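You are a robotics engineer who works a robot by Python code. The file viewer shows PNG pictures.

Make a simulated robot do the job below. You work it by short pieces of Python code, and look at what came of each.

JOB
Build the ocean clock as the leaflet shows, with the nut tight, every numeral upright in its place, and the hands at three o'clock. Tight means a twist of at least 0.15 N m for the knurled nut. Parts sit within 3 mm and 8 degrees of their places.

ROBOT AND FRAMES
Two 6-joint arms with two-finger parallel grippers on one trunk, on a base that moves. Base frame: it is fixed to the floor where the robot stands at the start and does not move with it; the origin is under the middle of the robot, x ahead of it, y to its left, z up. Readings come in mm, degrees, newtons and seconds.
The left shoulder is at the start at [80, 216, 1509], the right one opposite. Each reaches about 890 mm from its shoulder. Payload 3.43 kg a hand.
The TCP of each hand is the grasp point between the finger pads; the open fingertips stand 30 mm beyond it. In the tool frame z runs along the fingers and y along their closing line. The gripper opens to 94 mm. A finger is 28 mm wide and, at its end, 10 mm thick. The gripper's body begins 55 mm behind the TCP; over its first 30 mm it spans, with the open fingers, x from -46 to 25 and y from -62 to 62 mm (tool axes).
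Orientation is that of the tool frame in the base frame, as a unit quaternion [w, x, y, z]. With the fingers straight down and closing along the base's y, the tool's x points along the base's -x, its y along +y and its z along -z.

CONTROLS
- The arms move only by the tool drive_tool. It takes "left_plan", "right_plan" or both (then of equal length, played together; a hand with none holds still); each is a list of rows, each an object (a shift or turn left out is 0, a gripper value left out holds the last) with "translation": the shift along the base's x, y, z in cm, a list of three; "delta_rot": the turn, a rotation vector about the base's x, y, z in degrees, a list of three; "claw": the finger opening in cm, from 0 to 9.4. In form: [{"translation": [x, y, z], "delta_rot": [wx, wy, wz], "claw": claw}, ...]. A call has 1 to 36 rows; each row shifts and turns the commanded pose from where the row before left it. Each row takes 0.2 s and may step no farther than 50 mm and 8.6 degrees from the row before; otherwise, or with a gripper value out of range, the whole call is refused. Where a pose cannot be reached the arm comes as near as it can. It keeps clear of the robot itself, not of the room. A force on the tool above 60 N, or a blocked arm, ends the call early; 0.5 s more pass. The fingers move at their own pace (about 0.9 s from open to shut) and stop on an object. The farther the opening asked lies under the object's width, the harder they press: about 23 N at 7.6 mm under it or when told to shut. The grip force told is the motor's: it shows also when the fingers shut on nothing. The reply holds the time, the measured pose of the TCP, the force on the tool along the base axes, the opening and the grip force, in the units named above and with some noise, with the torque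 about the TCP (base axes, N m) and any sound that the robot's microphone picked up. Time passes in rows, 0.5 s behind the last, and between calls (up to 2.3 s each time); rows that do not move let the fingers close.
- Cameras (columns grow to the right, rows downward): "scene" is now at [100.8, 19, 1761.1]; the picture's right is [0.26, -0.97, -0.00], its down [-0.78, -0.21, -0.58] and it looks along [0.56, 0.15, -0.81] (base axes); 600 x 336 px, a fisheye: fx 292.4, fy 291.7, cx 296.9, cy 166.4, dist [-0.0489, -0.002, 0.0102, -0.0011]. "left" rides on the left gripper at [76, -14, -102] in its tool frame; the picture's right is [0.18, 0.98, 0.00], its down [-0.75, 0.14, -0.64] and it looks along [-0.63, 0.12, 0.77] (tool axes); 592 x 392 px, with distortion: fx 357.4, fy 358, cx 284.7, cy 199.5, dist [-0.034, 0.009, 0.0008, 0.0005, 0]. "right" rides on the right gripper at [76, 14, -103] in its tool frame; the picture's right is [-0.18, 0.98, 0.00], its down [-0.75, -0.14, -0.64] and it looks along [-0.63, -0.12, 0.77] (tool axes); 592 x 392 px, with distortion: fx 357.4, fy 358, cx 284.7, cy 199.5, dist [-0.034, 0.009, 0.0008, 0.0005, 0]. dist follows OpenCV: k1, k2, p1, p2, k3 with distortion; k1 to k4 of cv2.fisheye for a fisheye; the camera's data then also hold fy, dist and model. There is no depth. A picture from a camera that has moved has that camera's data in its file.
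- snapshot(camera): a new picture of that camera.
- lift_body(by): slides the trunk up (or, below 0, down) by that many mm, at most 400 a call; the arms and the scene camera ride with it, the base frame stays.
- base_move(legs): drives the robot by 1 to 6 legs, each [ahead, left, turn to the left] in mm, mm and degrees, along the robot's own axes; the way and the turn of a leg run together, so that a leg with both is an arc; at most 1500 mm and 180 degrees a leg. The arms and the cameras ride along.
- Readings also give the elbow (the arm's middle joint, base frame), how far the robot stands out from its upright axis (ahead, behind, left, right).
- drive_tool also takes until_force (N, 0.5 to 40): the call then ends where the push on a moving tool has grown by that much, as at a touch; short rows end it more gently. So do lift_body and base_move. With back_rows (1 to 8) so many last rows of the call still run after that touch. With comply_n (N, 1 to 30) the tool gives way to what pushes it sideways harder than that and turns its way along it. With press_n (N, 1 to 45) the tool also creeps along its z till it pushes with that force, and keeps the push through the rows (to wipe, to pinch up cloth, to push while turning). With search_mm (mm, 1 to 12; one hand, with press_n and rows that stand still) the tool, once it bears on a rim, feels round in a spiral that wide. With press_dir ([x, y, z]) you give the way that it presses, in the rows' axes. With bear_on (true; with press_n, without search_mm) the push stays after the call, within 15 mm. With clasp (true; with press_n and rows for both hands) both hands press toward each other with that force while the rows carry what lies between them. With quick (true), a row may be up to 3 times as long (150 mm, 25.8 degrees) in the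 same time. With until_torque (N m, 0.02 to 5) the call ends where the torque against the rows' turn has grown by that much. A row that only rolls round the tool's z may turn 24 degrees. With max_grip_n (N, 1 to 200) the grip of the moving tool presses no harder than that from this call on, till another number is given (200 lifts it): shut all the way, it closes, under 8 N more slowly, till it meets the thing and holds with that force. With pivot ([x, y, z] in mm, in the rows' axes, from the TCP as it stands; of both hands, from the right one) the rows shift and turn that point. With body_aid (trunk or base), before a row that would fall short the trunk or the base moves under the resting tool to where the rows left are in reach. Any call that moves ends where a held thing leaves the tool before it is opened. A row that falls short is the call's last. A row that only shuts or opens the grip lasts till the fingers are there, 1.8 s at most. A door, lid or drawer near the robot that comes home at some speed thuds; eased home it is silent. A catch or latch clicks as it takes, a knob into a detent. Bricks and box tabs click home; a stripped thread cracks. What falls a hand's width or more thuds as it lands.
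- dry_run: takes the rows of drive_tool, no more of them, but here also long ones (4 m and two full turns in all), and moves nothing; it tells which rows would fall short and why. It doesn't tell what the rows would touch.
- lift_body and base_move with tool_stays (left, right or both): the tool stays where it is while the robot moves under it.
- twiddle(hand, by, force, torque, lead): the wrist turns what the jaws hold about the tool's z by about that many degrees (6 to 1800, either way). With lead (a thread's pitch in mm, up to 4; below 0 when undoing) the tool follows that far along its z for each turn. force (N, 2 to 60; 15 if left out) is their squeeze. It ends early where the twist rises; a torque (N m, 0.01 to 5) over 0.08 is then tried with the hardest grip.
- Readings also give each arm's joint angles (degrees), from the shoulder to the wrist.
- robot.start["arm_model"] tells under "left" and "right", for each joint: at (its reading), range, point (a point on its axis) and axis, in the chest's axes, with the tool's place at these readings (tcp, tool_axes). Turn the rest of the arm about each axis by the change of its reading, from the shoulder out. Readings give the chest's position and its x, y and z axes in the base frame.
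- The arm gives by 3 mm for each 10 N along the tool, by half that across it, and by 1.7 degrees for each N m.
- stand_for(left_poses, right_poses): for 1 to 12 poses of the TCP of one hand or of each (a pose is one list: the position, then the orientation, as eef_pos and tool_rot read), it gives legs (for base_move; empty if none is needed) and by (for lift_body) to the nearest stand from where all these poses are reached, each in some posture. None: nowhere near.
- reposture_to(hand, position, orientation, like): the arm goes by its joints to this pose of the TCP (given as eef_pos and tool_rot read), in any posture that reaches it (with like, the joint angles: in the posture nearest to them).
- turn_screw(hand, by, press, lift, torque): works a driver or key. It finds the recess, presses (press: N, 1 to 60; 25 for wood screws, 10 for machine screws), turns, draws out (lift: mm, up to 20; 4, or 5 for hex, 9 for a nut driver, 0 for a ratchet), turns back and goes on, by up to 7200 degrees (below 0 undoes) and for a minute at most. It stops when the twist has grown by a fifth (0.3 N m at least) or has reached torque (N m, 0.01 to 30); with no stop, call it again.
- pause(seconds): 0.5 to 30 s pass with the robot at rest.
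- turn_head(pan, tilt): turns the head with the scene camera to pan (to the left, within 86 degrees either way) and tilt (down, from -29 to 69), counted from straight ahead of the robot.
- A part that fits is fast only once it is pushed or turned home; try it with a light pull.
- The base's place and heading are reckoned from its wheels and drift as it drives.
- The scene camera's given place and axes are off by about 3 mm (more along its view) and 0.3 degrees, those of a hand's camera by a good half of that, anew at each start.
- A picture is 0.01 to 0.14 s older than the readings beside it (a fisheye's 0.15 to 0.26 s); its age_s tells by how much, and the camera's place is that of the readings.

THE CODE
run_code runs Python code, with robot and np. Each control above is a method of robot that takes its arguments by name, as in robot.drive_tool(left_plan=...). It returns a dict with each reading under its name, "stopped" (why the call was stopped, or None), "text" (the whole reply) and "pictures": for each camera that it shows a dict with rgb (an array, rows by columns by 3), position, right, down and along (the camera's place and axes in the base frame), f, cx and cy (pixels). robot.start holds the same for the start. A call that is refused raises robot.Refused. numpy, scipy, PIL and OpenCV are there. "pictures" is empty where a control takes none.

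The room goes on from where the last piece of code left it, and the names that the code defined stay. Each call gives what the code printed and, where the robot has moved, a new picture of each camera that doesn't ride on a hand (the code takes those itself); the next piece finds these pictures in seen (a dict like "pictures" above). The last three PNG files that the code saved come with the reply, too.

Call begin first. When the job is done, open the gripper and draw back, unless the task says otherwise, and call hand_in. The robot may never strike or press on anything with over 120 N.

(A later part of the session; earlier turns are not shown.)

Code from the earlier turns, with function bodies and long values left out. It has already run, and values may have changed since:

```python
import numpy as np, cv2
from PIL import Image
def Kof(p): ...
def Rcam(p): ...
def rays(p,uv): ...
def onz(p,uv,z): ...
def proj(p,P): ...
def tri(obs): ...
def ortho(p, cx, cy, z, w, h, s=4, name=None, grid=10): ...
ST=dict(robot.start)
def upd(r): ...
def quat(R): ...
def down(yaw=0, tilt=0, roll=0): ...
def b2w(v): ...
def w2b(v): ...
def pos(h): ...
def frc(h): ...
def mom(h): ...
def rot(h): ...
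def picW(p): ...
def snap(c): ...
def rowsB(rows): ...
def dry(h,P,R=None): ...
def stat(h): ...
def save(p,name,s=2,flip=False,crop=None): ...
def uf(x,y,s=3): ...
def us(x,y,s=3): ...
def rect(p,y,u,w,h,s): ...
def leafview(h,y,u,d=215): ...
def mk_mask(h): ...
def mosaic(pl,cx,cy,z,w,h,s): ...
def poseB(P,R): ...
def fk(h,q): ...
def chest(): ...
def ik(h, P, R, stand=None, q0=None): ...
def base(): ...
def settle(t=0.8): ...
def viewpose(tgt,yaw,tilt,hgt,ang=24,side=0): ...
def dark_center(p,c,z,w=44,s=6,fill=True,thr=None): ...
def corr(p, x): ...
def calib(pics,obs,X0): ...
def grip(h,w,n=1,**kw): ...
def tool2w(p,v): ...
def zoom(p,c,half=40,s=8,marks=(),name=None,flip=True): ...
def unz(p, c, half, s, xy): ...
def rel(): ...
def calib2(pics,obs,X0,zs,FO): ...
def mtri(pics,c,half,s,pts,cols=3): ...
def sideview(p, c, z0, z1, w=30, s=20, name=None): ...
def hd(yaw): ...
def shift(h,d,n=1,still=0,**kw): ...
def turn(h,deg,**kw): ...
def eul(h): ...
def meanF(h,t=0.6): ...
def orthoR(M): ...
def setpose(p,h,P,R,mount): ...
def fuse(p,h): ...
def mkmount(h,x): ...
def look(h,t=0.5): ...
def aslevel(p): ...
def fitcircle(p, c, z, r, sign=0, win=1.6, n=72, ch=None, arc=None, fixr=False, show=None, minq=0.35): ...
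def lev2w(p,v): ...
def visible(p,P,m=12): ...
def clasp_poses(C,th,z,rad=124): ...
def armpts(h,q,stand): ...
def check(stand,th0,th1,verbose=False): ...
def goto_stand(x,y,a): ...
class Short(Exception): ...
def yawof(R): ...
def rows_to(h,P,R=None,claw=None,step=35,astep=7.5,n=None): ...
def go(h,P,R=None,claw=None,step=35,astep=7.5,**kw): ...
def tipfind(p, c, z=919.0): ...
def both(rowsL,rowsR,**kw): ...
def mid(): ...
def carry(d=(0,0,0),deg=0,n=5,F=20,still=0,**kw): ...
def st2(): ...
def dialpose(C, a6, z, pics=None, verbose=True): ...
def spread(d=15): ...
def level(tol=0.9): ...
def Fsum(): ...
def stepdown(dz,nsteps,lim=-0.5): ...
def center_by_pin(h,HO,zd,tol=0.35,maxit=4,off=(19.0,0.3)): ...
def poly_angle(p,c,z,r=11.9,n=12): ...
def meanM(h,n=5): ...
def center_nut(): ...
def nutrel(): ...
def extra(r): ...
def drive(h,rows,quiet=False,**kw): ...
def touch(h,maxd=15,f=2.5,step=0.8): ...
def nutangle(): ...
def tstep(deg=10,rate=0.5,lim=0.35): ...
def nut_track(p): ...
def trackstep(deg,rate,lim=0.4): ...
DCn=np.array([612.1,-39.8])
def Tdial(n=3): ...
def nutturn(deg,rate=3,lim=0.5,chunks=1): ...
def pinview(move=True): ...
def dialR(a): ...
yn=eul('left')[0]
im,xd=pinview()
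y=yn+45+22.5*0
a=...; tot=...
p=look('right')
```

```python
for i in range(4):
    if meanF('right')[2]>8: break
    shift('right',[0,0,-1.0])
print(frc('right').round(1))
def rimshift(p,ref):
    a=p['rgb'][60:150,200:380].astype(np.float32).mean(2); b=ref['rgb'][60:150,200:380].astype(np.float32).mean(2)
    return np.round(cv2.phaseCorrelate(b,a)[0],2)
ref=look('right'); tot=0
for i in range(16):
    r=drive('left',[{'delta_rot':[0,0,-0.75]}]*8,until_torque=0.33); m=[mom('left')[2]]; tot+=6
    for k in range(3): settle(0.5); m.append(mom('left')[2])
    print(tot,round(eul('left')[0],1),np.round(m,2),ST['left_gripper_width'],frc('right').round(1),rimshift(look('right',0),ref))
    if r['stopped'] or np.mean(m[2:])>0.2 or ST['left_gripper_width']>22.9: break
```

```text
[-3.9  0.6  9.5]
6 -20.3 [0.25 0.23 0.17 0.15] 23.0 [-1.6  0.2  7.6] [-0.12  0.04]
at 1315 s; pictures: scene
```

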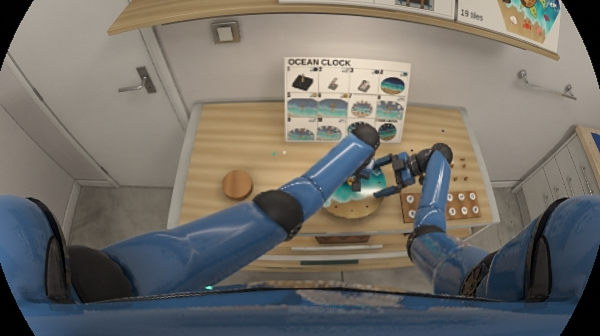

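```python
grip('left',34); p,f=nutangle()
def regrip_try(y,deg=12,rate=0.5,chunk=3,lim=0.36):
    go('left',pos('left'),down(y)); p,f=center_nut(); a0=poly_angle(p,f[0],899.7)[0]
    grip('left',0,max_grip_n=200); print('grip',ST['left_gripper_width'],meanM('left',2)[0][2])
    for i in range(int(deg/chunk)):
        r=drive('left',[{'delta_rot':[0,0,-rate]}]*int(chunk/rate),until_torque=lim); m=[mom('left')[2]]
        for k in range(4): settle(0.5); m.append(mom('left')[2])
        print(round(eul('left')[0],1),np.round(m,2),ST['left_gripper_width'],frc('left').round(1),frc('right').round(1),rimshift(look('right',0),ref))
        if r['stopped'] or ST['left_gripper_width']>23.3: break
    grip('left',34); p,f=nutangle(); a1=poly_angle(p,f[0],899.7)[0]; print('nut turned',round((a1-a0+5)%-30-5,1))
regrip_try(-17,15)
```

```text
vertex [-8.39  0.06] yaw -20.8 dial -3.1
[-0.45 -0.22 -0.16] [612.8 -39.  923.9]
grip 22.4 0.004999999999999999
-19.6 [0.34 0.24 0.17 0.15 0.16] 22.6 [ 0.9 -1.1  2.5] [-2.2  0.8  7.9] [ 0.02 -0.  ]
-22.6 [0.33 0.24 0.21 0.18 0.12] 22.8 [1.5 2.1 3.1] [-1.2 -0.8  7.6] [-0.06  0.07]
-25.6 [0.3  0.24 0.18 0.17 0.12] 23.0 [-2.  -0.8 -0.9] [-1.7  0.7  7.3] [ 0.02 -0.01]
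-28.7 [0.18 0.15 0.13 0.16 0.16] 23.3 [0.7 3.4 0.6] [-2.3 -0.6  7.9] [-0.03  0.01]
-31.6 [0.27 0.19 0.16 0.19 0.15] 24.0 [-1.8  2.4  0.5] [-1.1  0.9  7. ] [-0.01 -0.07]
vertex [-12.8    0.09] yaw -31.7 dial -2.9
nut turned -33.7
at 1342 s; pictures: scene
```

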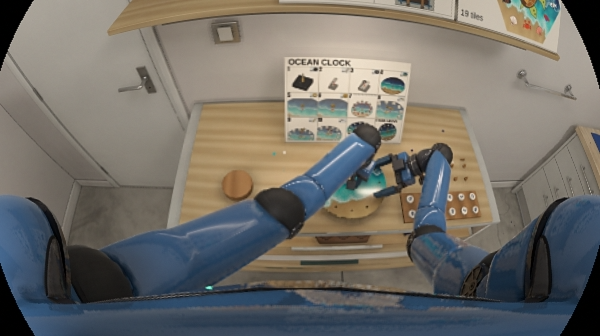

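```python
nv=-12.8
def cycle(deg=6,rate=0.5):
    global nv
    go('left',pos('left'),down(nv-8))
    for i in range(3):
        p=look('left'); f=fitcircle(p,(612.4,-39),899.7,11.8,sign=-1,win=1.5,ch=[1,0,0]); e=f[0]-lev2w(p,[0,0,-24])
        if np.linalg.norm(e[:2])<0.6: break
        shift('left',np.r_[e[:2],0])
    grip('left',0,max_grip_n=200); w0=ST['left_gripper_width']
    r=drive('left',[{'delta_rot':[0,0,-rate]}]*int(deg/rate),until_torque=0.45); m=[mom('left')[2]]
    for k in range(5): settle(0.5); m.append(mom('left')[2])
    w1=ST['left_gripper_width']; grip('left',34)
    p=look('left'); f=fitcircle(p,(612.4,-39),899.7,11.8,sign=-1,win=1.5,ch=[1,0,0]); a=poly_angle(p,f[0],899.7)[0]
    d=(a-nv+15)%30-15; nv+=d
    print('w',w0,w1,np.round(m,2),'nut',round(nv,1),'d',round(d,1),rimshift(look('right',0),ref),frc('right').round(1))
    return d
for i in range(6): cycle()
```

```text
w 22.6 22.9 [0.32 0.24 0.18 0.15 0.16 0.13] nut -15.6 d -2.8 [-0.09 -0.09] [-1.5  1.3  7.8]
w 22.5 22.8 [0.31 0.22 0.19 0.17 0.19 0.13] nut -16.6 d -1.0 [-0.13 -0.1 ] [-0.3  0.   7.8]
w 22.7 22.7 [0.31 0.29 0.2  0.15 0.13 0.15] nut -19.6 d -3.0 [-0.03 -0.11] [-1.6  0.8  7.9]
w 22.3 22.4 [0.29 0.19 0.16 0.15 0.14 0.16] nut -19.8 d -0.2 [-0.19 -0.04] [-1.   1.   7.7]
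w 22.2 22.8 [0.33 0.22 0.18 0.16 0.13 0.12] nut -22.9 d -3.1 [-0.06 -0.1 ] [-1.   0.3  7.9]
w 22.6 22.8 [0.27 0.22 0.2  0.11 0.15 0.16] nut -24.3 d -1.4 [-0.13 -0.09] [-1.8  1.6  7.9]
at 1409 s; pictures: scene
```

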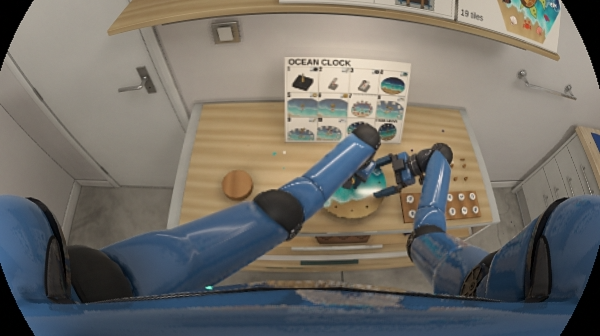

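```python
def slowrun(ncalls=6,rate=0.12):
    global nv
    go('left',pos('left'),down(nv-8))
    for i in range(3):
        p=look('left'); f=fitcircle(p,(612.4,-39),899.7,11.8,sign=-1,win=1.5,ch=[1,0,0]); e=f[0]-lev2w(p,[0,0,-24])
        if np.linalg.norm(e[:2])<0.6: break
        shift('left',np.r_[e[:2],0])
    grip('left',0,max_grip_n=200); w0=ST['left_gripper_width']; y0=eul('left')[0]; log=[]
    for c in range(ncalls):
        r=drive('left',[{'delta_rot':[0,0,-rate]}]*36,until_torque=0.45); log.append((round(mom('left')[2],2),ST['left_gripper_width']))
        if ST['left_gripper_width']>w0+0.55 or r['stopped']: break
    m=[]
    for k in range(6): settle(0.5); m.append(mom('left')[2])
    dy=eul('left')[0]-y0; grip('left',34)
    p=look('left'); f=fitcircle(p,(612.4,-39),899.7,11.8,sign=-1,win=1.5,ch=[1,0,0]); a=poly_angle(p,f[0],899.7)[0]
    d=(a-nv-dy*0.7+15)%30-15+dy*0.7; nv+=d
    print('w0',w0,[(float(a),b) for a,b in log],np.round(m,2),'jaws',round(dy,1),'nut',round(nv,1),'d',round(d,1),rimshift(look('right',0),ref),frc('right').round(1))
    return d,np.mean(m[3:])
for i in range(3):
    d,pl=slowrun()
    if pl>0.24: break
```

```text
w0 22.5 [(0.32, 22.5), (0.25, 22.6), (0.26, 23.1)] [0.18 0.16 0.2  0.15 0.14 0.16] jaws -12.7 nut -31.5 d -7.2 [ 0.01 -0.07] [-1.2  1.   8.6]
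w0 22.3 [(0.21, 22.8), (0.23, 22.9)] [0.24 0.2  0.18 0.17 0.14 0.17] jaws -7.9 nut -35.8 d -4.3 [ 0.11 -0.1 ] [-0.7  0.4  9.1]
w0 22.6 [(0.29, 22.7), (0.26, 22.9), (0.28, 23.4)] [0.17 0.2  0.16 0.18 0.18 0.16] jaws -12.4 nut -40.5 d -4.8 [ 0.16 -0.16] [0.4 0.9 8.3]
at 1502 s; pictures: scene
```

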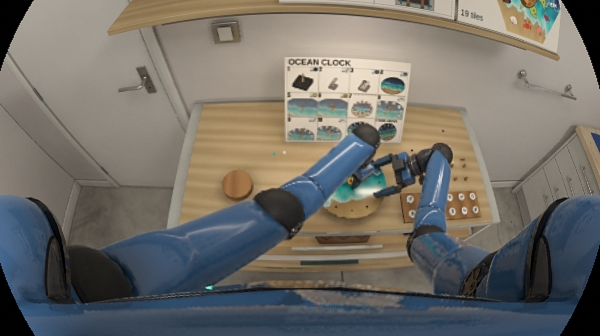

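```python
for i in range(6):
    d,pl=slowrun(rate=0.1)
    if pl>0.22: break
```

```text
w0 22.2 [(0.23, 22.4), (0.36, 22.8)] [0.26 0.23 0.21 0.18 0.18 0.15] jaws -7.1 nut -43.5 d -3.0 [ 0.1  -0.06] [-0.3  1.6  8.6]
w0 22.7 [(0.21, 22.5), (0.28, 22.7), (0.3, 22.8), (0.26, 23.5)] [0.26 0.19 0.21 0.2  0.22 0.24] jaws -14.0 nut -47.4 d -3.9 [ 0.17 -0.03] [-0.8  0.7  9. ]
w0 22.0 [(0.27, 22.4), (0.22, 22.6)] [0.19 0.21 0.19 0.18 0.17 0.18] jaws -6.6 nut -51.2 d -3.8 [ 0.23 -0.06] [-1.6  0.3  8.6]
w0 22.4 [(0.25, 22.6), (0.23, 22.9), (0.25, 22.9), (0.32, 23.4)] [0.25 0.24 0.24 0.2  0.19 0.22] jaws -14.5 nut -55.2 d -4.0 [ 0.19 -0.04] [ 0.8 -1.   7.9]
w0 22.6 [(0.34, 22.6), (0.29, 22.7), (0.29, 23.1), (0.21, 23.4)] [0.19 0.2  0.16 0.21 0.21 0.19] jaws -13.7 nut -59.0 d -3.8 [ 0.08 -0.09] [ 0.1 -1.7  7.5]
w0 22.3 [(0.24, 22.6), (0.31, 22.8), (0.26, 22.7), (0.2, 23.5)] [0.21 0.21 0.19 0.19 0.16 0.21] jaws -13.5 nut -62.9 d -4.0 [ 0.1  -0.04] [ 0.1 -0.5  6.7]
at 1716 s; pictures: scene
```

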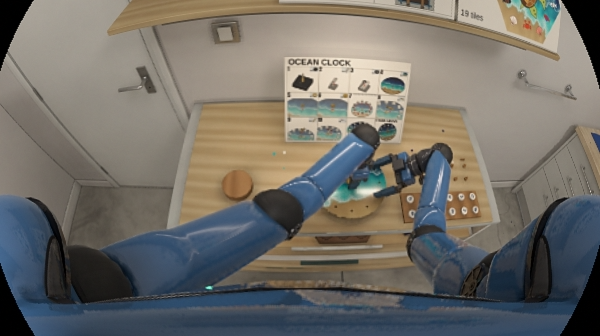

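```python
shift('right',[0,0,30],n=4); go('right',[612,-215,975],down(90,45))
ref=look('right'); print(dialR(-181)[3]+180)
d,pl=slowrun(2,rate=0.1); print(dialR(-181)[3]+180)
shift('left',[0,0,40],n=4)
im,xd=pinview(); Image.fromarray(im).save('a.png')
```

```text
-1.1921202082502589
w0 22.4 [(0.21, 22.4), (0.17, 22.8)] [0.14 0.12 0.13 0.14 0.09 0.1 ] jaws -6.8 nut -68.7 d -5.7 [ 0.25 -0.08] [0.1 0.1 0.2]
-1.3073016572424478
dial [ 613.01  -39.11  893.32 -181.34] [('l', 3), ('l', 6), ('l', 7), ('l', 9), ('l', 10)] [ 0.1 -0.2 -0.   0.2  0.2  0.2 -0.  -0.  -0.2 -0.1  0. ]
pin off [ 0.27 -0.54] shaft off [ 0.29 -0.76] movement -2.04 delta 0.7
at 1751 s; pictures: scene, a.png
```

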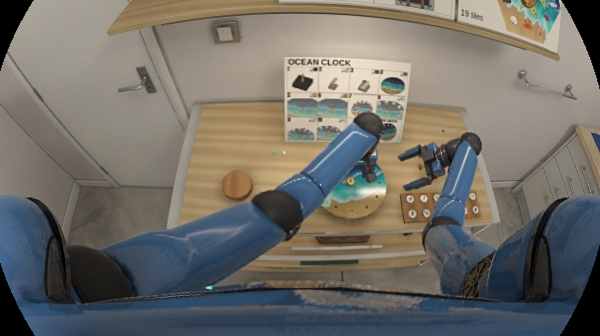

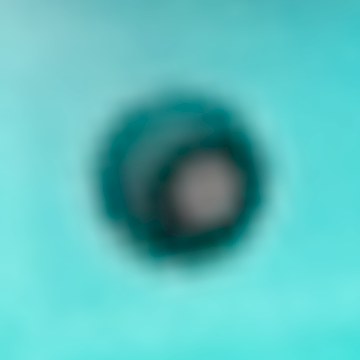

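```python
nv+=90
go('left',[612.5,-39.3,962],down(nv-8),claw=34); go('left',[612.5,-39.3,923.7],down(nv-8),step=10)
p,f=nutangle(); print(nv)
for i in range(5):
    d,pl=slowrun(4,rate=0.12); a=dialR(-181.3)[3]+180; print('   dial',round(a,2))
    if pl>0.22 or a<-2.6: break
```

```text
vertex [-9.41  0.07] yaw 13.6 dial -3.6
21.34028257235586
w0 22.4 [(0.15, 22.4), (0.29, 22.4), (0.26, 22.8), (0.24, 23.1)] [0.2  0.17 0.14 0.13 0.12 0.11] jaws -17.0 nut 13.1 d -8.2 [ 3.34 -1.05] [ 0.8 -1.  -0.1]
   dial -2.99
at 1794 s; pictures: scene
```

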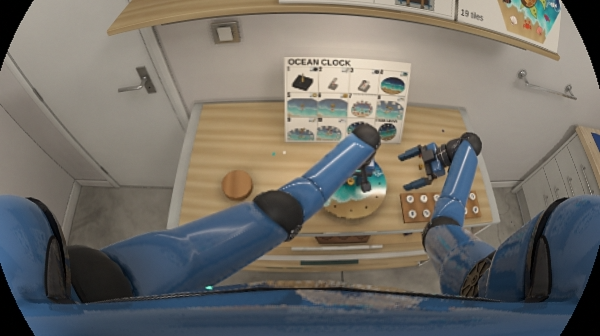

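```python
shift('left',[0,0,40],n=4)
im,xd=pinview(); Image.fromarray(im).save('a.png')
pr=look('right'); sideview(pr,[612.3,-39.4],884,924,44,14,'b.png');
```

```text
dial [ 613.27  -39.4   892.13 -183.1 ] [('l', 3), ('l', 6), ('l', 9), ('l', 10)] [ 0.  -0.2  0.2  0.4 -0.   0.  -0.2 -0.1 -0. ]
pin off [ 0.28 -0.54] shaft off [ 0.21 -0.32] movement -2.32 delta -0.78
at 1797 s; pictures: scene, a.png, b.png
```

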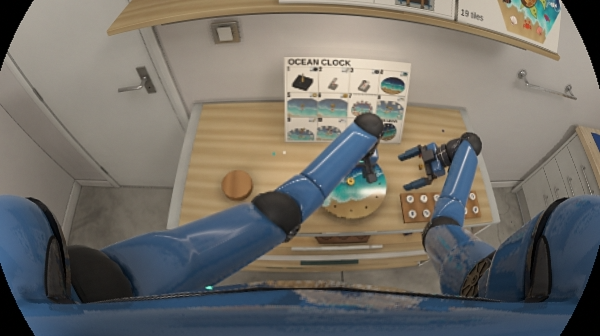

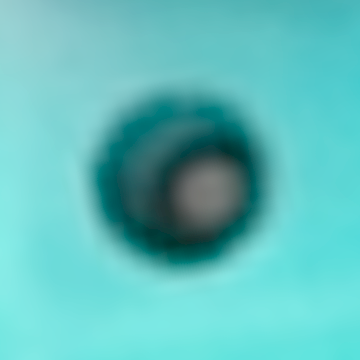

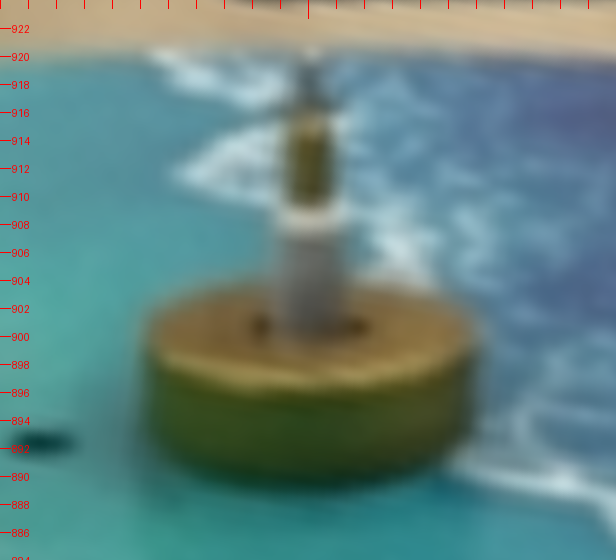

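```python
go('left',[612.5,-39.3,962],down(nv-8),claw=34); go('left',[612.5,-39.3,923.7],down(nv-8),step=10)
def hold(F=6):
    go('right',[612,-133,945],down(90,48),step=15,until_force=3)
    touch('right',28,2.5,1.0)
    for i in range(5):
        if meanF('right')[2]>F-1: break
        shift('right',[0,0,-0.9])
    print('hold',frc('right').round(1))
hold(6); ref=look('right')
for i in range(6):
    d,pl=slowrun(4,rate=0.1)
    if pl>0.25 or abs(d)<1: break
```

```text
hold [-1.2 -1.4  5.3]
w0 22.2 [(0.28, 22.7), (0.32, 22.8)] [0.28 0.23 0.23 0.21 0.24 0.23] jaws -7.1 nut 11.0 d -2.1 [ 0.11 -0.07] [-0.  -0.6  6. ]
w0 22.4 [(0.25, 22.8), (0.27, 23.1)] [0.27 0.23 0.21 0.21 0.2  0.18] jaws -7.0 nut 12.2 d 1.2 [-0.06 -0.03] [-0.3 -0.2  6. ]
w0 22.6 [(0.31, 22.2), (0.29, 22.9), (0.19, 23.3)] [0.18 0.2  0.22 0.21 0.2  0.13] jaws -10.6 nut 11.7 d -0.5 [ 0.05 -0.01] [-0.5 -0.4  5.9]
at 1892 s; pictures: scene
```

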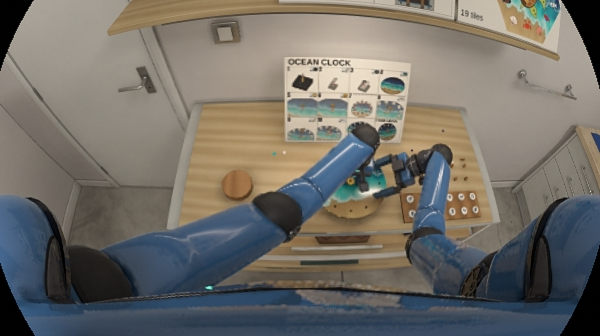

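```python
shift('right',[0,0,30],n=4); go('right',[612,-215,975],down(90,45))
ref=look('right'); print(dialR(-183)[3]+180)
d,pl=slowrun(2,rate=0.1); print(dialR(-183)[3]+180)
shift('left',[0,0,40],n=4)
im,xd=pinview(); Image.fromarray(im).save('a.png')
```

```text
-2.929310264964414
w0 22.3 [(0.13, 22.2), (0.23, 22.5)] [0.18 0.18 0.16 0.11 0.07 0.12] jaws -6.8 nut 6.7 d -5.0 [-0.06 -0.04] [0.3 0.8 0.1]
-3.015051046456392
dial [ 613.    -38.61  892.26 -183.05] [('l', 3), ('l', 6), ('l', 7), ('l', 9), ('l', 10)] [ 0.1 -0.3  0.2  0.2 -0.1  0.4  0.  -0.1 -0.2 -0.1 -0. ]
pin off [ 0.21 -0.55] shaft off [ 0.26 -0.24] movement -2.18 delta -0.87
at 1924 s; pictures: scene, a.png
```

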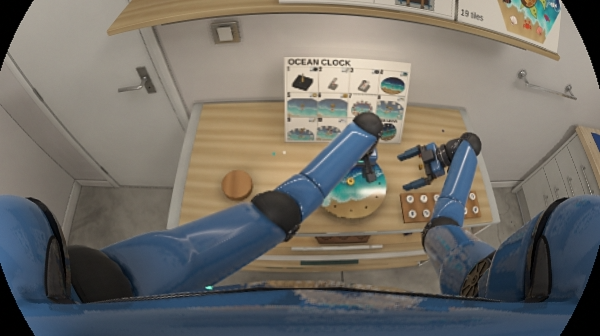

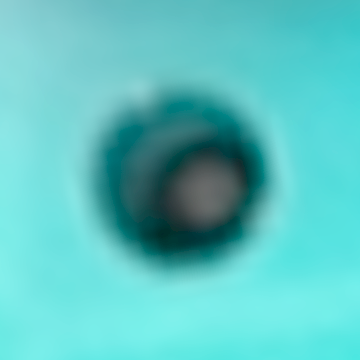

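```python
go('right',[600,-235,1000],down(80,30))
DCn=np.array([612.5,-39.2])
(Pl,Rl),(Pr,Rr)=clasp_poses(DCn,55,965,134)
go('left',[640,20,975],down(0),claw=94); go('left',Pl,Rl); go('right',Pr,Rr)
go('left',Pl-[0,0,58],Rl,step=10,until_force=4); go('right',Pr-[0,0,58],Rr,step=10,until_force=4)
(Pl,Rl),(Pr,Rr)=clasp_poses(DCn,55,907,126)
for h,P,R in(('left',Pl,Rl),('right',Pr,Rr)):
    try: go(h,P,R,step=3,until_force=3)
    except Short: pass
carry(n=8,F=10); settle()
x,_=dialpose(DCn,-183,891.5)
for i in range(5):
    da=min(1.0,-180.3-x[3])
    if da<0.25: break
    carry(deg=da,n=3,F=10); T=Tdial(2); x,_=dialpose(DCn,x[3]+da,891.5,verbose=False); print(x.round(2),'T',T,Fsum().round(1))
    if abs(T)>0.5: break
spread(13); both([{'translation':[0,0,2]}]*3,[{'translation':[0,0,2]}]*3)
go('right',[560,-260,990],down(30,5))
go('left',[612.3,-39.5,968],down(-40),claw=60); im,xd=pinview()
```

```text
dial [ 611.77  -40.42  889.59 -183.01] [('l', 7), ('l', 8), ('r', 1), ('r', 2)] [-0.6 -0.2  0.5  0.2  0.2  0.1 -0.2  0.  -0.1]
[ 611.9   -39.79  889.71 -182.63] T -0.23 [2.3 1.3 2. ]
[ 611.01  -39.72  889.94 -181.58] T 0.08 [-1.3  1.2  0.8]
[ 611.59  -39.91  890.36 -180.69] T -0.01 [ 1.3 -0.7 -1.4]
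[ 611.1   -40.12  889.85 -180.61] T -0.11 [ 0.   1.7 -0.8]
[ 611.67  -39.91  890.13 -180.17] T -0.17 [0.1 2.1 0.4]
dial [ 612.77  -39.27  892.12 -179.97] [('l', 3), ('l', 6), ('l', 7), ('l', 9), ('l', 10)] [ 0.1 -0.2  0.1  0.1  0.   0.3 -0.   0.  -0.2 -0.1  0. ]
pin off [ 0.29 -0.53] shaft off [ 0.26 -0.18] movement 1.06 delta -1.03
at 1966 s; pictures: scene
```

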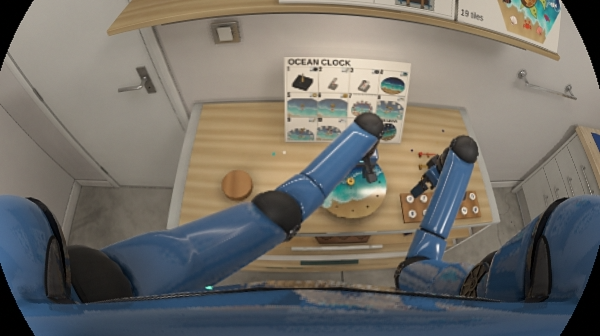

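```python
go('left',[600,330,1000],down(0,5),claw=94)
go('right',[560,-220,1000],down(0,5))
goto_stand(72,-15,0)
r=upd(robot.lift_body(by=1440-ST['chest position'][2],tool_stays='both')); settle(1.5)
TV=[]
for y in(-285,-385,-485):
    for x in (500,):
        go('right',[x,y,985],down(0)); TV.append(look('right'))
Image.fromarray(mosaic([('right',p) for p in TV],530,-385,885,360,130,5)).save('a.png')
save(TV[1],'b.png',2,flip=True)
```

```text
None
[ 7.5100e+01 -7.1000e+00  4.0000e-01  1.4617e+03]
  ! right hand out of reach, approached as far as the arm can: row 3 (row 3: joint 5 at its end (1 is at the shoulder); short by 17.0 mm and 1.0 degrees)
Traceback (most recent call last):
  File "code120", line 9, in <module>
    go('right',[x,y,985],down(0)); TV.append(look('right'))
    ~~^^^^^^^^^^^^^^^^^^^^^^^^^^^
  File "code63", line 32, in go
    if 'out of reach' in r['text']: raise Short('fell short')
                                    ^^^^^^^^^^^^^^^^^^^^^^^^^
Short: fell short
at 1978 s; pictures: scene
```

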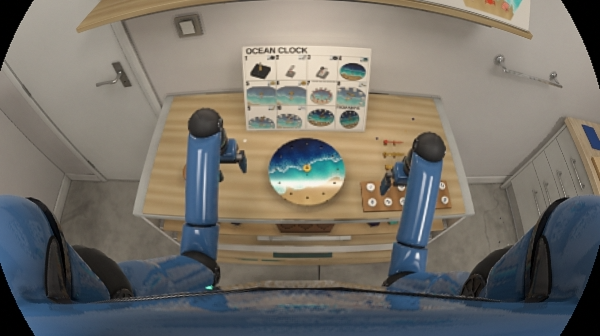

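```python
TV=[]
for y in(-285,-385,-485):
    go('right',[515,y,985],down(0,8)); TV.append(look('right'))
Image.fromarray(mosaic([('right',p) for p in TV],530,-385,885,360,130,5)).save('a.png')
save(TV[1],'b.png',2,flip=True)
```

```text
at 1982 s; pictures: scene, a.png, b.png
```

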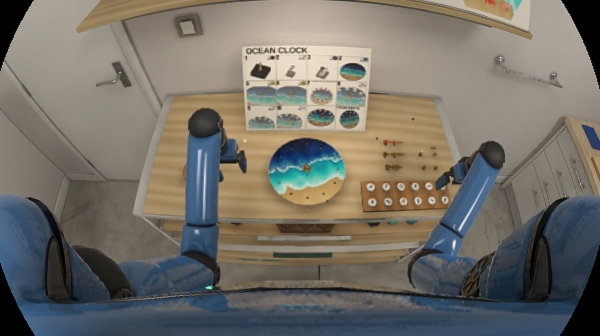

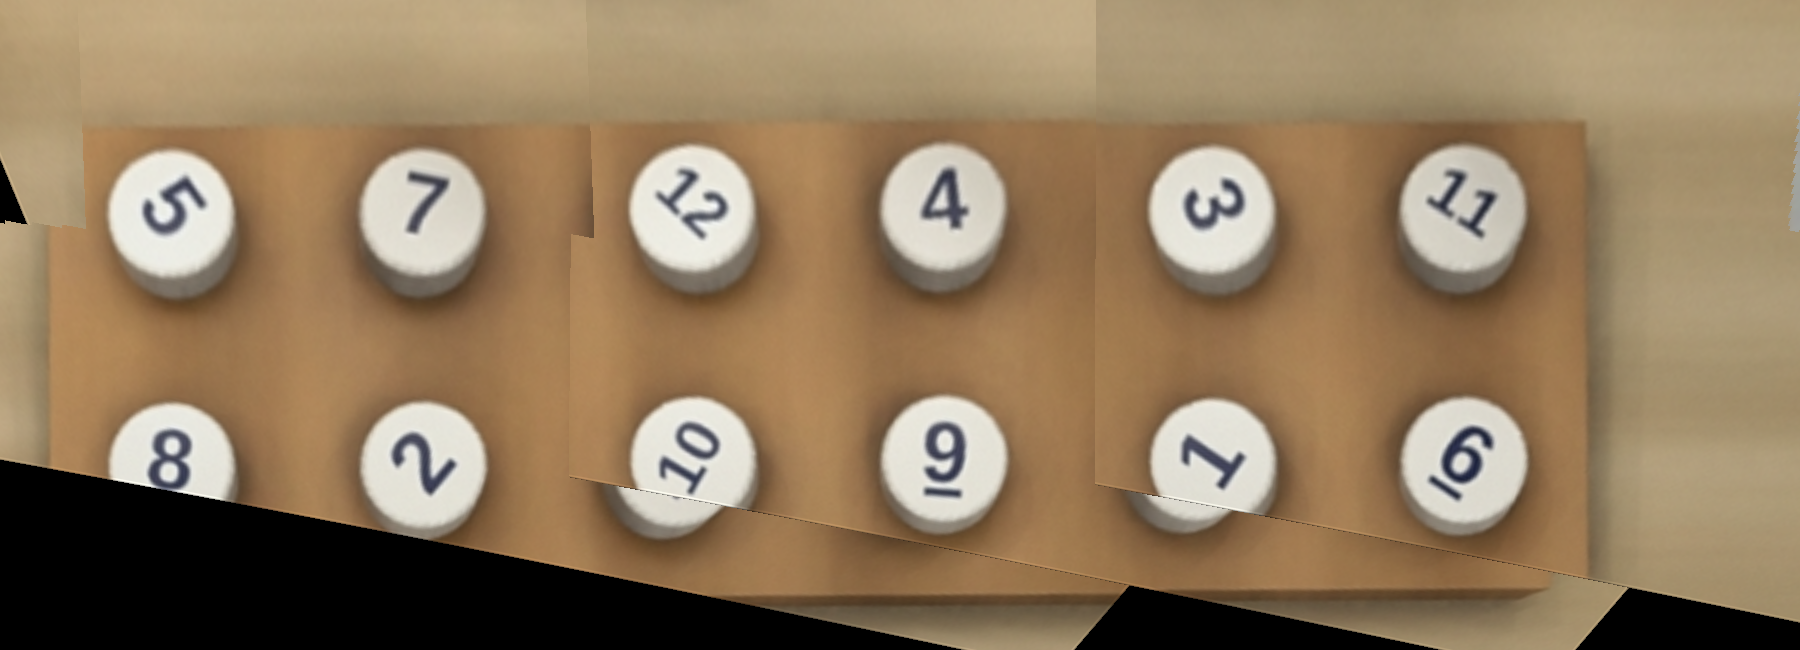

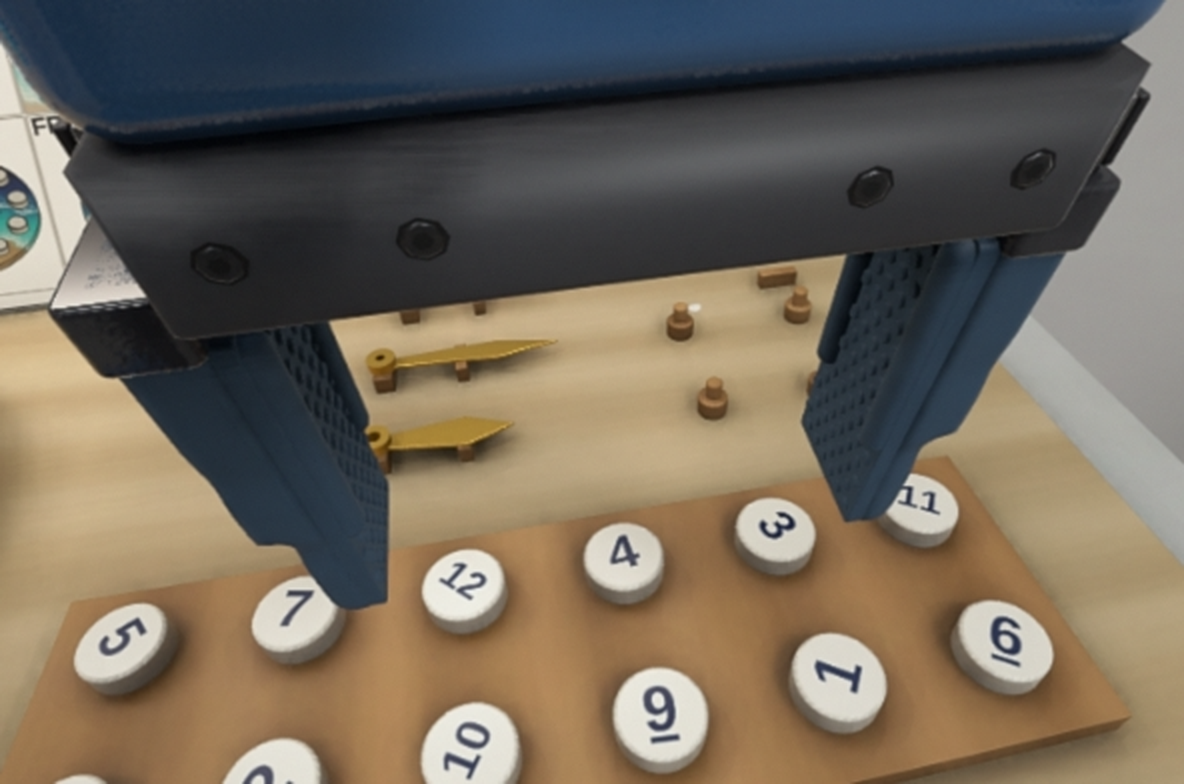

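```python
import glob,subprocess
print([f for f in glob.glob('/usr/share/fonts/**/*.ttf',recursive=True)][:40])
import PIL; print(PIL.__version__)
try:
    import matplotlib; print(glob.glob(matplotlib.get_data_path()+'/fonts/ttf/*Bold*'))
except Exception as e: print(e)
ROWS=[[5,7,12,4,3,11],[8,2,10,9,1,6]]
for y in(-260,-345,-435):
    go('right',[500,y,975],down(0,6)); TV.append(look('right'))
NUM={}
for i,row in enumerate(ROWS):
    for j,n in enumerate(row):
        g=np.array([554-51.5*i+0.2*j,-239.5-52*j,883.]); ob=[];rr=[]
        for p in TV:
            if visible(p,g,24):
                f=fitcircle(p,g,883,12.7,sign=-1,win=3,arc=(-100,100),ch=[0,0,1])
                if f[2]<0.2: ob.append((p,proj(p,f[0])[0]));rr.append(f[1])
        if len(ob)>1: X,e=tri(ob); NUM[n]=X; print(n,X.round(1),e,np.round(rr,1))
        else: NUM[n]=g; print(n,'few',len(ob))
```

```text
[]
12.3.0
No module named 'matplotlib'
5 [ 557.6 -238.1  877.7] [0.29, 0.23, 0.14] [12.6 12.6 12.6]
7 [ 557.1 -290.2  878.4] [0.18, 0.24, 0.23] [12.5 12.6 12.6]
12 [ 558.  -341.9  877.4] [0.58, 0.43, 0.25] [12.6 12.6 12.6]
4 [ 558.  -394.2  877.9] [0.52, 0.27, 0.27] [12.6 12.7 12.5]
3 [ 557.  -446.3  879.4] [0.16, 0.27, 0.21, 0.3] [12.8 12.6 13.  12.5]
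11 few 1
8 [ 503.3 -238.5  880.7] [0.21, 0.21] [12.6 12.7]
2 [ 503.7 -290.1  880.5] [0.12, 0.11, 0.23] [12.6 12.6 12.6]
10 [ 504.8 -342.3  878.8] [0.08, 0.31, 0.58, 0.27] [12.7 12.7 12.6 12.6]
9 [ 505.  -394.3  879.2] [0.1, 0.65, 0.22, 0.54, 0.15] [12.8 12.6 12.8 12.7 12.5]
1 [ 505.5 -446.4  878.7] [0.65, 0.38, 0.3] [12.7 12.8 12.7]
6 [ 505.7 -498.6  878.8] [0.66, 0.19, 0.42, 0.28] [12.7 12.7 12.9 12.7]
at 1988 s; pictures: scene
```

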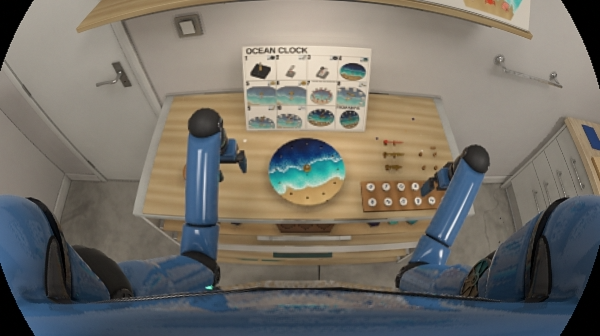

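```python
ZN=878.5
for i,row in enumerate(ROWS):
    for j,n in enumerate(row): NUM[n]=np.array([557.3-52*i+0.1*j,-238.2-52.05*j,ZN])
GUESS={5:-55,7:-12,12:-45,4:8,3:-57,11:-35,8:-7,2:50,10:60,9:-2,1:55,6:-35}
def numimg(pics,c,z,s=12,w=28):
    ims=[];cs=[]
    for p in pics:
        if visible(p,[c[0],c[1],z],24):
            f=fitcircle(p,c,z,12.7,sign=-1,win=3,arc=(yawof(p['R'])-100,yawof(p['R'])+100),ch=[0,0,1])
            if f[2]<0.2:
                ims.append(ortho(p,f[0][0],f[0][1],z,w,w,s=s).astype(np.float32).mean(2)); cs.append(f[0])
    ims=[im/np.percentile(im,75) for im in ims]
    return np.mean(ims,0),np.mean(cs,0)
def rotim(im,deg):
    H=im.shape[0]; M=cv2.getRotationMatrix2D((H/2,H/2),-deg,1); return cv2.warpAffine(im,M,(H,H),flags=cv2.INTER_CUBIC,borderMode=cv2.BORDER_REPLICATE)
def ink(im):
    H=im.shape[0]; yy,xx=np.mgrid[:H,:H]; m=np.hypot(yy-H/2,xx-H/2)<H/28*11
    return np.clip(np.median(im[m])-im,0,None)*m
def est_angle(im,g,n,rng=9):
    k=ink(im); best=[]
    A=np.arange(g-rng,g+rng+.01,0.25)
    for a in A:
        r=rotim(k,a)
        if n==8:
            f=r[:,::-1]; sc=max(np.sum(np.roll(f,d,1)*r) for d in range(-24,25,1))
        else:
            dy=np.diff(r,axis=0).sum(1); dx=np.diff(r,axis=1).sum(0)
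            sc=np.sum(dy**2)+(np.sum(dx**2) if n in(1,4,10,11,12) else 0)
        best.append(sc)
    return A[np.argmax(best)]
def sheet(items,name,cols=6):
    out=[]
    for im,a,lab in items:
        r=np.clip(rotim(im,a)*215,0,255).astype(np.uint8); r=cv2.cvtColor(r,cv2.COLOR_GRAY2RGB); H=r.shape[0]; o=r.copy()
        for t in range(H//2%36,H,36): cv2.line(o,(t,0),(t,H),(255,0,0),1); cv2.line(o,(0,t),(H,t),(255,0,0),1)
        r=cv2.addWeighted(r,.65,o,.35,0); cv2.putText(r,lab,(4,18),cv2.FONT_HERSHEY_SIMPLEX,.6,(255,255,0),2); out.append(r)
    while len(out)%cols: out.append(out[0]*0)
    Image.fromarray(np.vstack([np.hstack(out[k:k+cols]) for k in range(0,len(out),cols)])).save(name)
ANG={};NIM={}
for n in range(1,13):
    im,c=numimg(TV,NUM[n],ZN); NIM[n]=im; NUM[n]=c; ANG[n]=est_angle(im,GUESS[n],n)
print(ANG)
sheet([(NIM[n],ANG[n],'%d: %.1f'%(n,ANG[n])) for n in range(1,13)],'a.png',4)
```

```text
{1: np.float64(55.75), 2: np.float64(50.25), 3: np.float64(-66.0), 4: np.float64(6.0), 5: np.float64(-54.0), 6: np.float64(-33.25), 7: np.float64(-11.75), 8: np.float64(-6.25), 9: np.float64(-4.0), 10: np.float64(61.5), 11: np.float64(-33.25), 12: np.float64(-42.75)}
at 1988 s; pictures: a.png
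```

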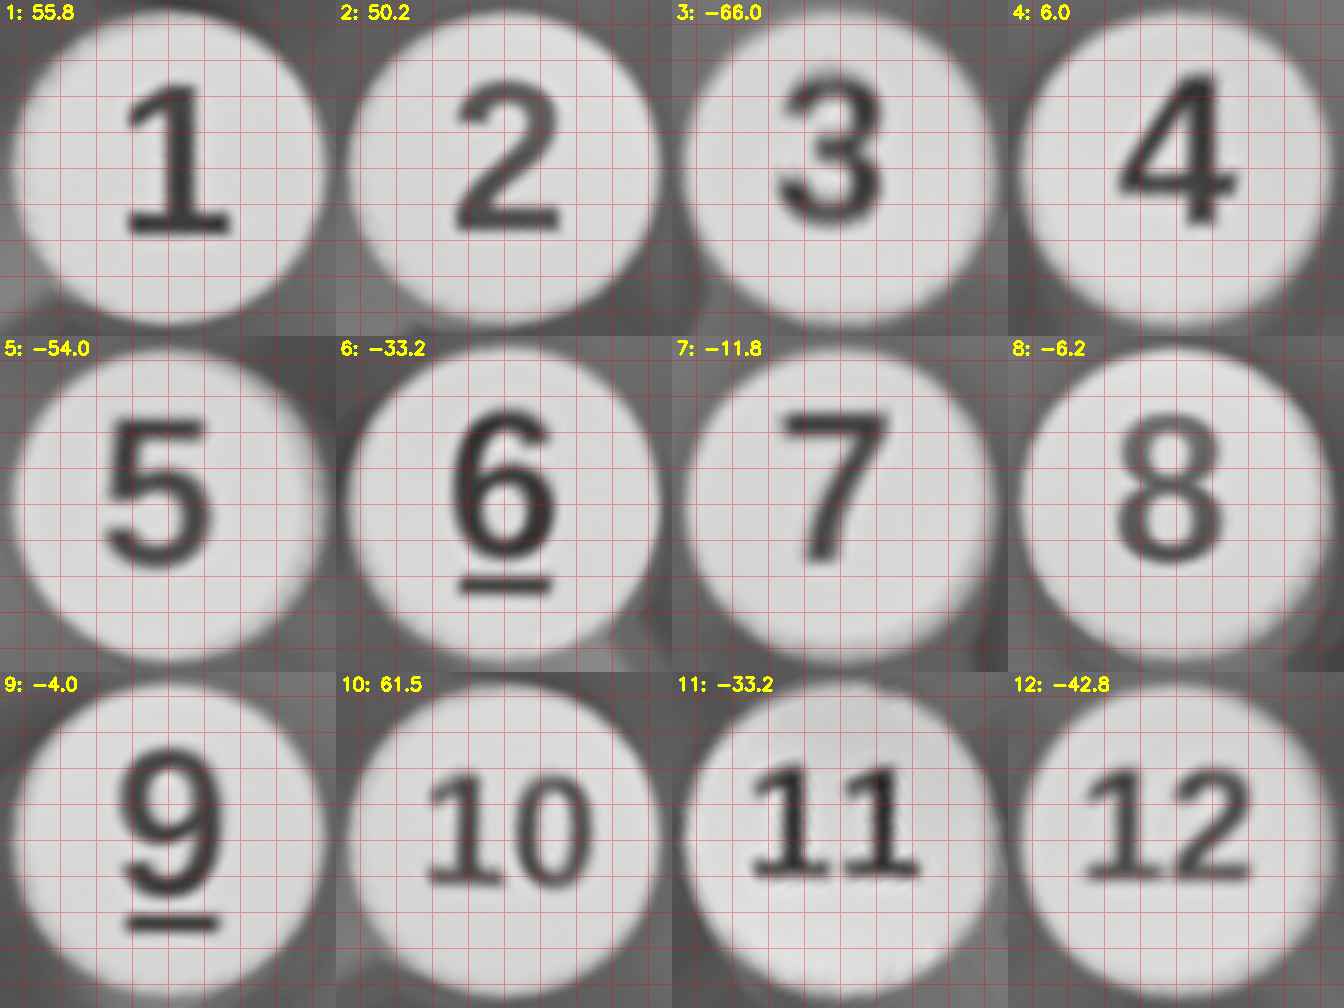

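```python
ANG[3]=-67.5
go('right',[560,-240,975],down(0,3)); go('right',[590,-40,975],down(0))
p=look('right'); f=fitcircle(p,(612.4,-39),899.3,11.8,sign=-1,win=3.5,ch=[1,0,0]); print(f)
DV3=[p]
for yaw in(-70,70,140):
    go('right',np.r_[f[0][:2],985]-10*hd(yaw),down(yaw)); DV3.append(look('right'))
DP,_=dialpose(f[0],-180,891.3,DV3); DP,_=dialpose(DP,DP[3],DP[2],DV3)
go('right',[570,-200,960],down(0))
n=5; c=NUM[n]
go('right',[c[0],c[1],945],down(ANG[n]),claw=37); go('right',[c[0],c[1],916],down(ANG[n]),step=12)
p=look('right'); y=ANG[n]; f=fitcircle(p,c,ZN,12.7,sign=-1,win=2.5,arc=(y-60,y+60),ch=[0,0,1]); print(f,f[0]-p['P'])
ortho(aslevel(p),0,0,ZN-p['P'][2],60,50,s=12,name='a.png');
```

```text
(array([611.76800961, -37.83924906, 899.3       ]), np.float64(11.755480171357263), 0.10975314676079151, 70)
dial [ 611.34  -37.48  891.19 -179.83] [('r', 2), ('r', 5), ('r', 7), ('r', 9), ('r', 10), ('r', 0), ('r', 2), ('r', 3), ('r', 4), ('r', 5), ('r', 7), ('r', 8), ('r', 9), ('r', 2), ('r', 7), ('r', 10), ('r', 11)] [-0.8 -1.   0.2  0.1  0.7  0.1  1.6 -0.8  1.5 -1.8 -1.1 -0.2 -0.4  0.4
 -0.   0.6  0.2  0.7 -0.3 -0.5  0.5 -0.   0.2  0.4  0.1  0.5  0.  -2.3
 -1.5 -2.6 -0.8 -1.1 -0.5 -1.1 -0. ]
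dial [ 611.19  -37.36  891.21 -179.8 ] [('r', 2), ('r', 5), ('r', 7), ('r', 9), ('r', 0), ('r', 2), ('r', 3), ('r', 4), ('r', 5), ('r', 7), ('r', 8), ('r', 9), ('r', 2), ('r', 7), ('r', 10), ('r', 11)] [-0.8 -1.2  0.4 -0.   1.  -0.1  1.9 -1.2 -1.4 -0.3 -0.5  0.3 -0.1  0.5
  0.2  0.5 -0.1 -0.5  0.3  0.3  0.5  0.4  0.4  0.5  0.  -2.  -1.4 -2.1
 -0.7 -0.8 -0.4 -0.9  0. ]
(array([ 556.19972046, -239.74954665,  878.5       ]), np.float64(12.764731128958541), 0.042903788802475695, 72) [ -2.04545978  -0.93141159 -37.39660653]
at 2011 s; pictures: scene, a.png
```

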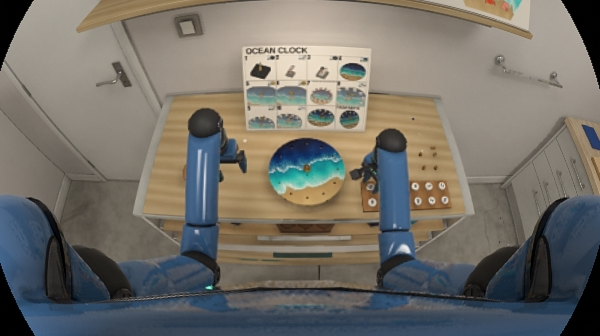

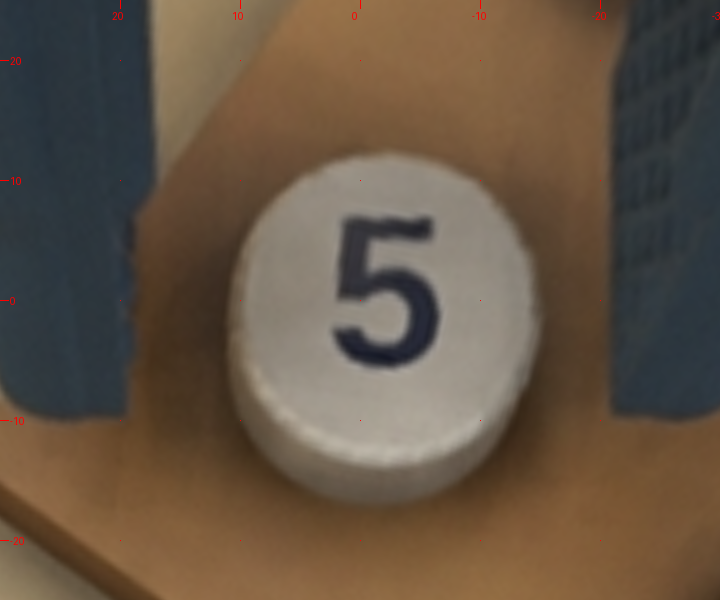

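```python
def disc_err(h,c,z,zt=-24):
    p=look(h); y=yawof(p['R'])
    f=fitcircle(p,c,z,12.75,sign=-1,win=2.5,arc=(y-70,y+70),ch=[0,0,1],fixr=True)
    return (f[0]-lev2w(p,[0,0,z-p['P'][2]]))[:2],p,f
e,p,f=disc_err('right',f[0],ZN); shift('right',np.r_[e,-10],n=3)
print(touch('right',12,2.0)); p=look('right'); ZTRAY=p['P'][2]; print('tray touch',p['P'],frc('right'))
shift('right',[0,0,1.5])
for i in range(4):
    e,p,f=disc_err('right',f[0],ZN); print(e.round(2),p['P'].round(1),f[2:])
    if np.linalg.norm(e)<0.6: break
    shift('right',np.r_[e,0])
grip('right',0,max_grip_n=15); settle(); stat('right'); zg=look('right',0)['P'][2]
shift('right',[0,0,4],n=4,until_force=5); print(meanF('right').round(1))
shift('right',[0,0,16],n=6,until_force=5); print(meanF('right').round(1))
p=look('right'); q=aslevel(p); ortho(q,0,0,ZN-zg,60,50,s=12,name='a.png'); print(zg,fitcircle(q,(0,0),ZN-zg,12.75,sign=-1,win=2.5,arc=(-70,70),ch=[0,0,1]))
```

```text
True
tray touch [ 556.69286364 -239.76128861  901.98199707] [-0.31561582  0.01966359  1.5       ]
[-0.62  0.49] [ 555.8 -239.5  903.6] (0.04646360804822436, 72)
[-0.26  0.13] [ 555.5 -238.8  903.1] (0.05303016182845255, 72)
right pos [ 555.9 -238.8  903.5] eul [-53.7  -0.2  -0.3] F [ 0.2 -0.3  0.9] M [0.04 0.   0.02] w 24.6 gf 13.2 j [2.3, 7.3, 0.0, 93.1, -0.3, -100.6, 51.8] t 2019.0
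[-0.  -0.1  0.4]
[ 0.3  0.3 -0.2]
903.8778823580425 (array([  1.16865517,   0.14465306, -25.37788236]), np.float64(12.209158056107642), 0.06957279054625332, 62)
at 2023 s; pictures: scene, a.png
```

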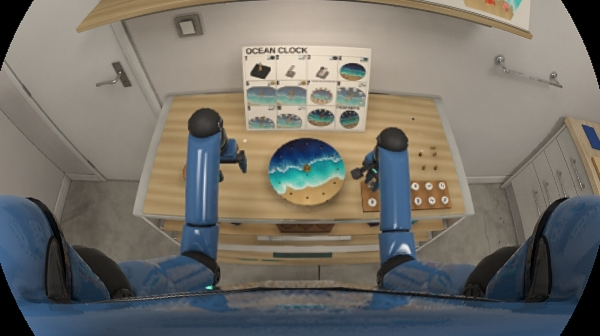

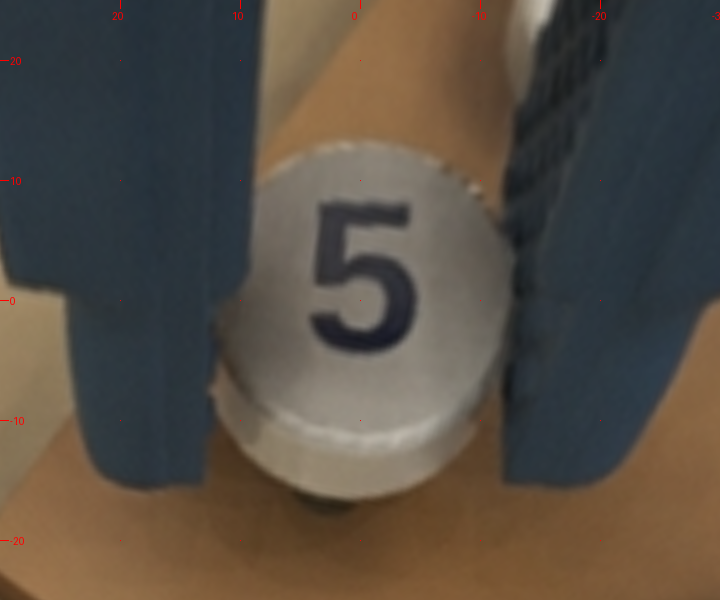

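```python
import inspect
stat('right'); stat('left')
print(NUM, DP)
```

```text
right pos [ 557.1 -239.3  924. ] eul [-53.7  -0.2  -0.3] F [0.3 0.4 0.9] M [ 0.01 -0.03 -0.03] w 24.6 gf 13.2 j [2.4, 7.7, 0.0, 96.2, -0.3, -104.0, 51.7] t 2023.3
left pos [564.8 195.  999.9] eul [ 0.6 -4.8  0.1] F [-0.2  0.5 -0.5] M [-0.01  0.   -0.01] w 93.7 gf 0.0 j [-2.3, 9.6, 0.0, 107.8, -0.2, -112.6, 2.3] t 2023.3
{5: array([ 556.97937226, -238.28977706,  878.5       ]), 7: array([ 556.97868752, -290.30425827,  878.5       ]), 12: array([ 557.22580455, -342.2145929 ,  878.5       ]), 4: array([ 557.5880557 , -394.16544184,  878.5       ]), 3: array([ 557.63052486, -446.81605452,  878.5       ]), 11: array([ 557.71951147, -498.46219795,  878.5       ]), 8: array([ 504.38329069, -237.97159574,  878.5       ]), 2: array([ 504.67494696, -290.14773601,  878.5       ]), 10: array([ 504.94723137, -342.37045238,  878.5       ]), 9: array([ 505.30325438, -394.55179678,  878.5       ]), 1: array([ 505.61797399, -446.46910361,  878.5       ]), 6: array([ 505.81224328, -498.72434743,  878.5       ])} [ 611.19115296  -37.36211619  891.20977326 -179.80014975]
at 2023 s; pictures: none, as the robot has not moved
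```

```python
def hole(n): return DP[:3]+96.2*hd(DP[3]+30*((6-n)%12))
print(hole(5))
for z in (950,960,970): print(z,ik('right',[hole(5)[0],hole(5)[1],z],down(0)))
go('right',[556,-239,960],down(-53.7),step=15)
go('right',[530,-86,960],down(0),step=25)
p=look('right'); stat('right'); save(p,'a.png',flip=True)
ortho(p,560,-86,891.2,140,140,s=6,name='b.png')
```

```text
[528.04779054 -85.75241775 891.20977326]
950 (0.0, array([ -20.,    8.,    0.,  101.,   -0., -109.,   20.]), array([ 235., -194., 1088.]))
960 (0.0, array([ -20.,    8.,    0.,  102.,   -0., -110.,   20.]), array([ 237., -193., 1089.]))
970 (0.0, array([ -20.,    9.,    0.,  104.,   -0., -112.,   20.]), array([ 239., -193., 1089.]))
right pos [529.8 -86.4 960.7] eul [-0.1 -0.1 -0.1] F [-0.4  0.1 -0.3] M [-0.   -0.01 -0.03] w 24.6 gf 13.2 j [-19.7, 8.4, 0.0, 102.2, 0.0, -110.6, 20.3] t 2027.0
at 2027 s; pictures: scene, a.png, b.png
```

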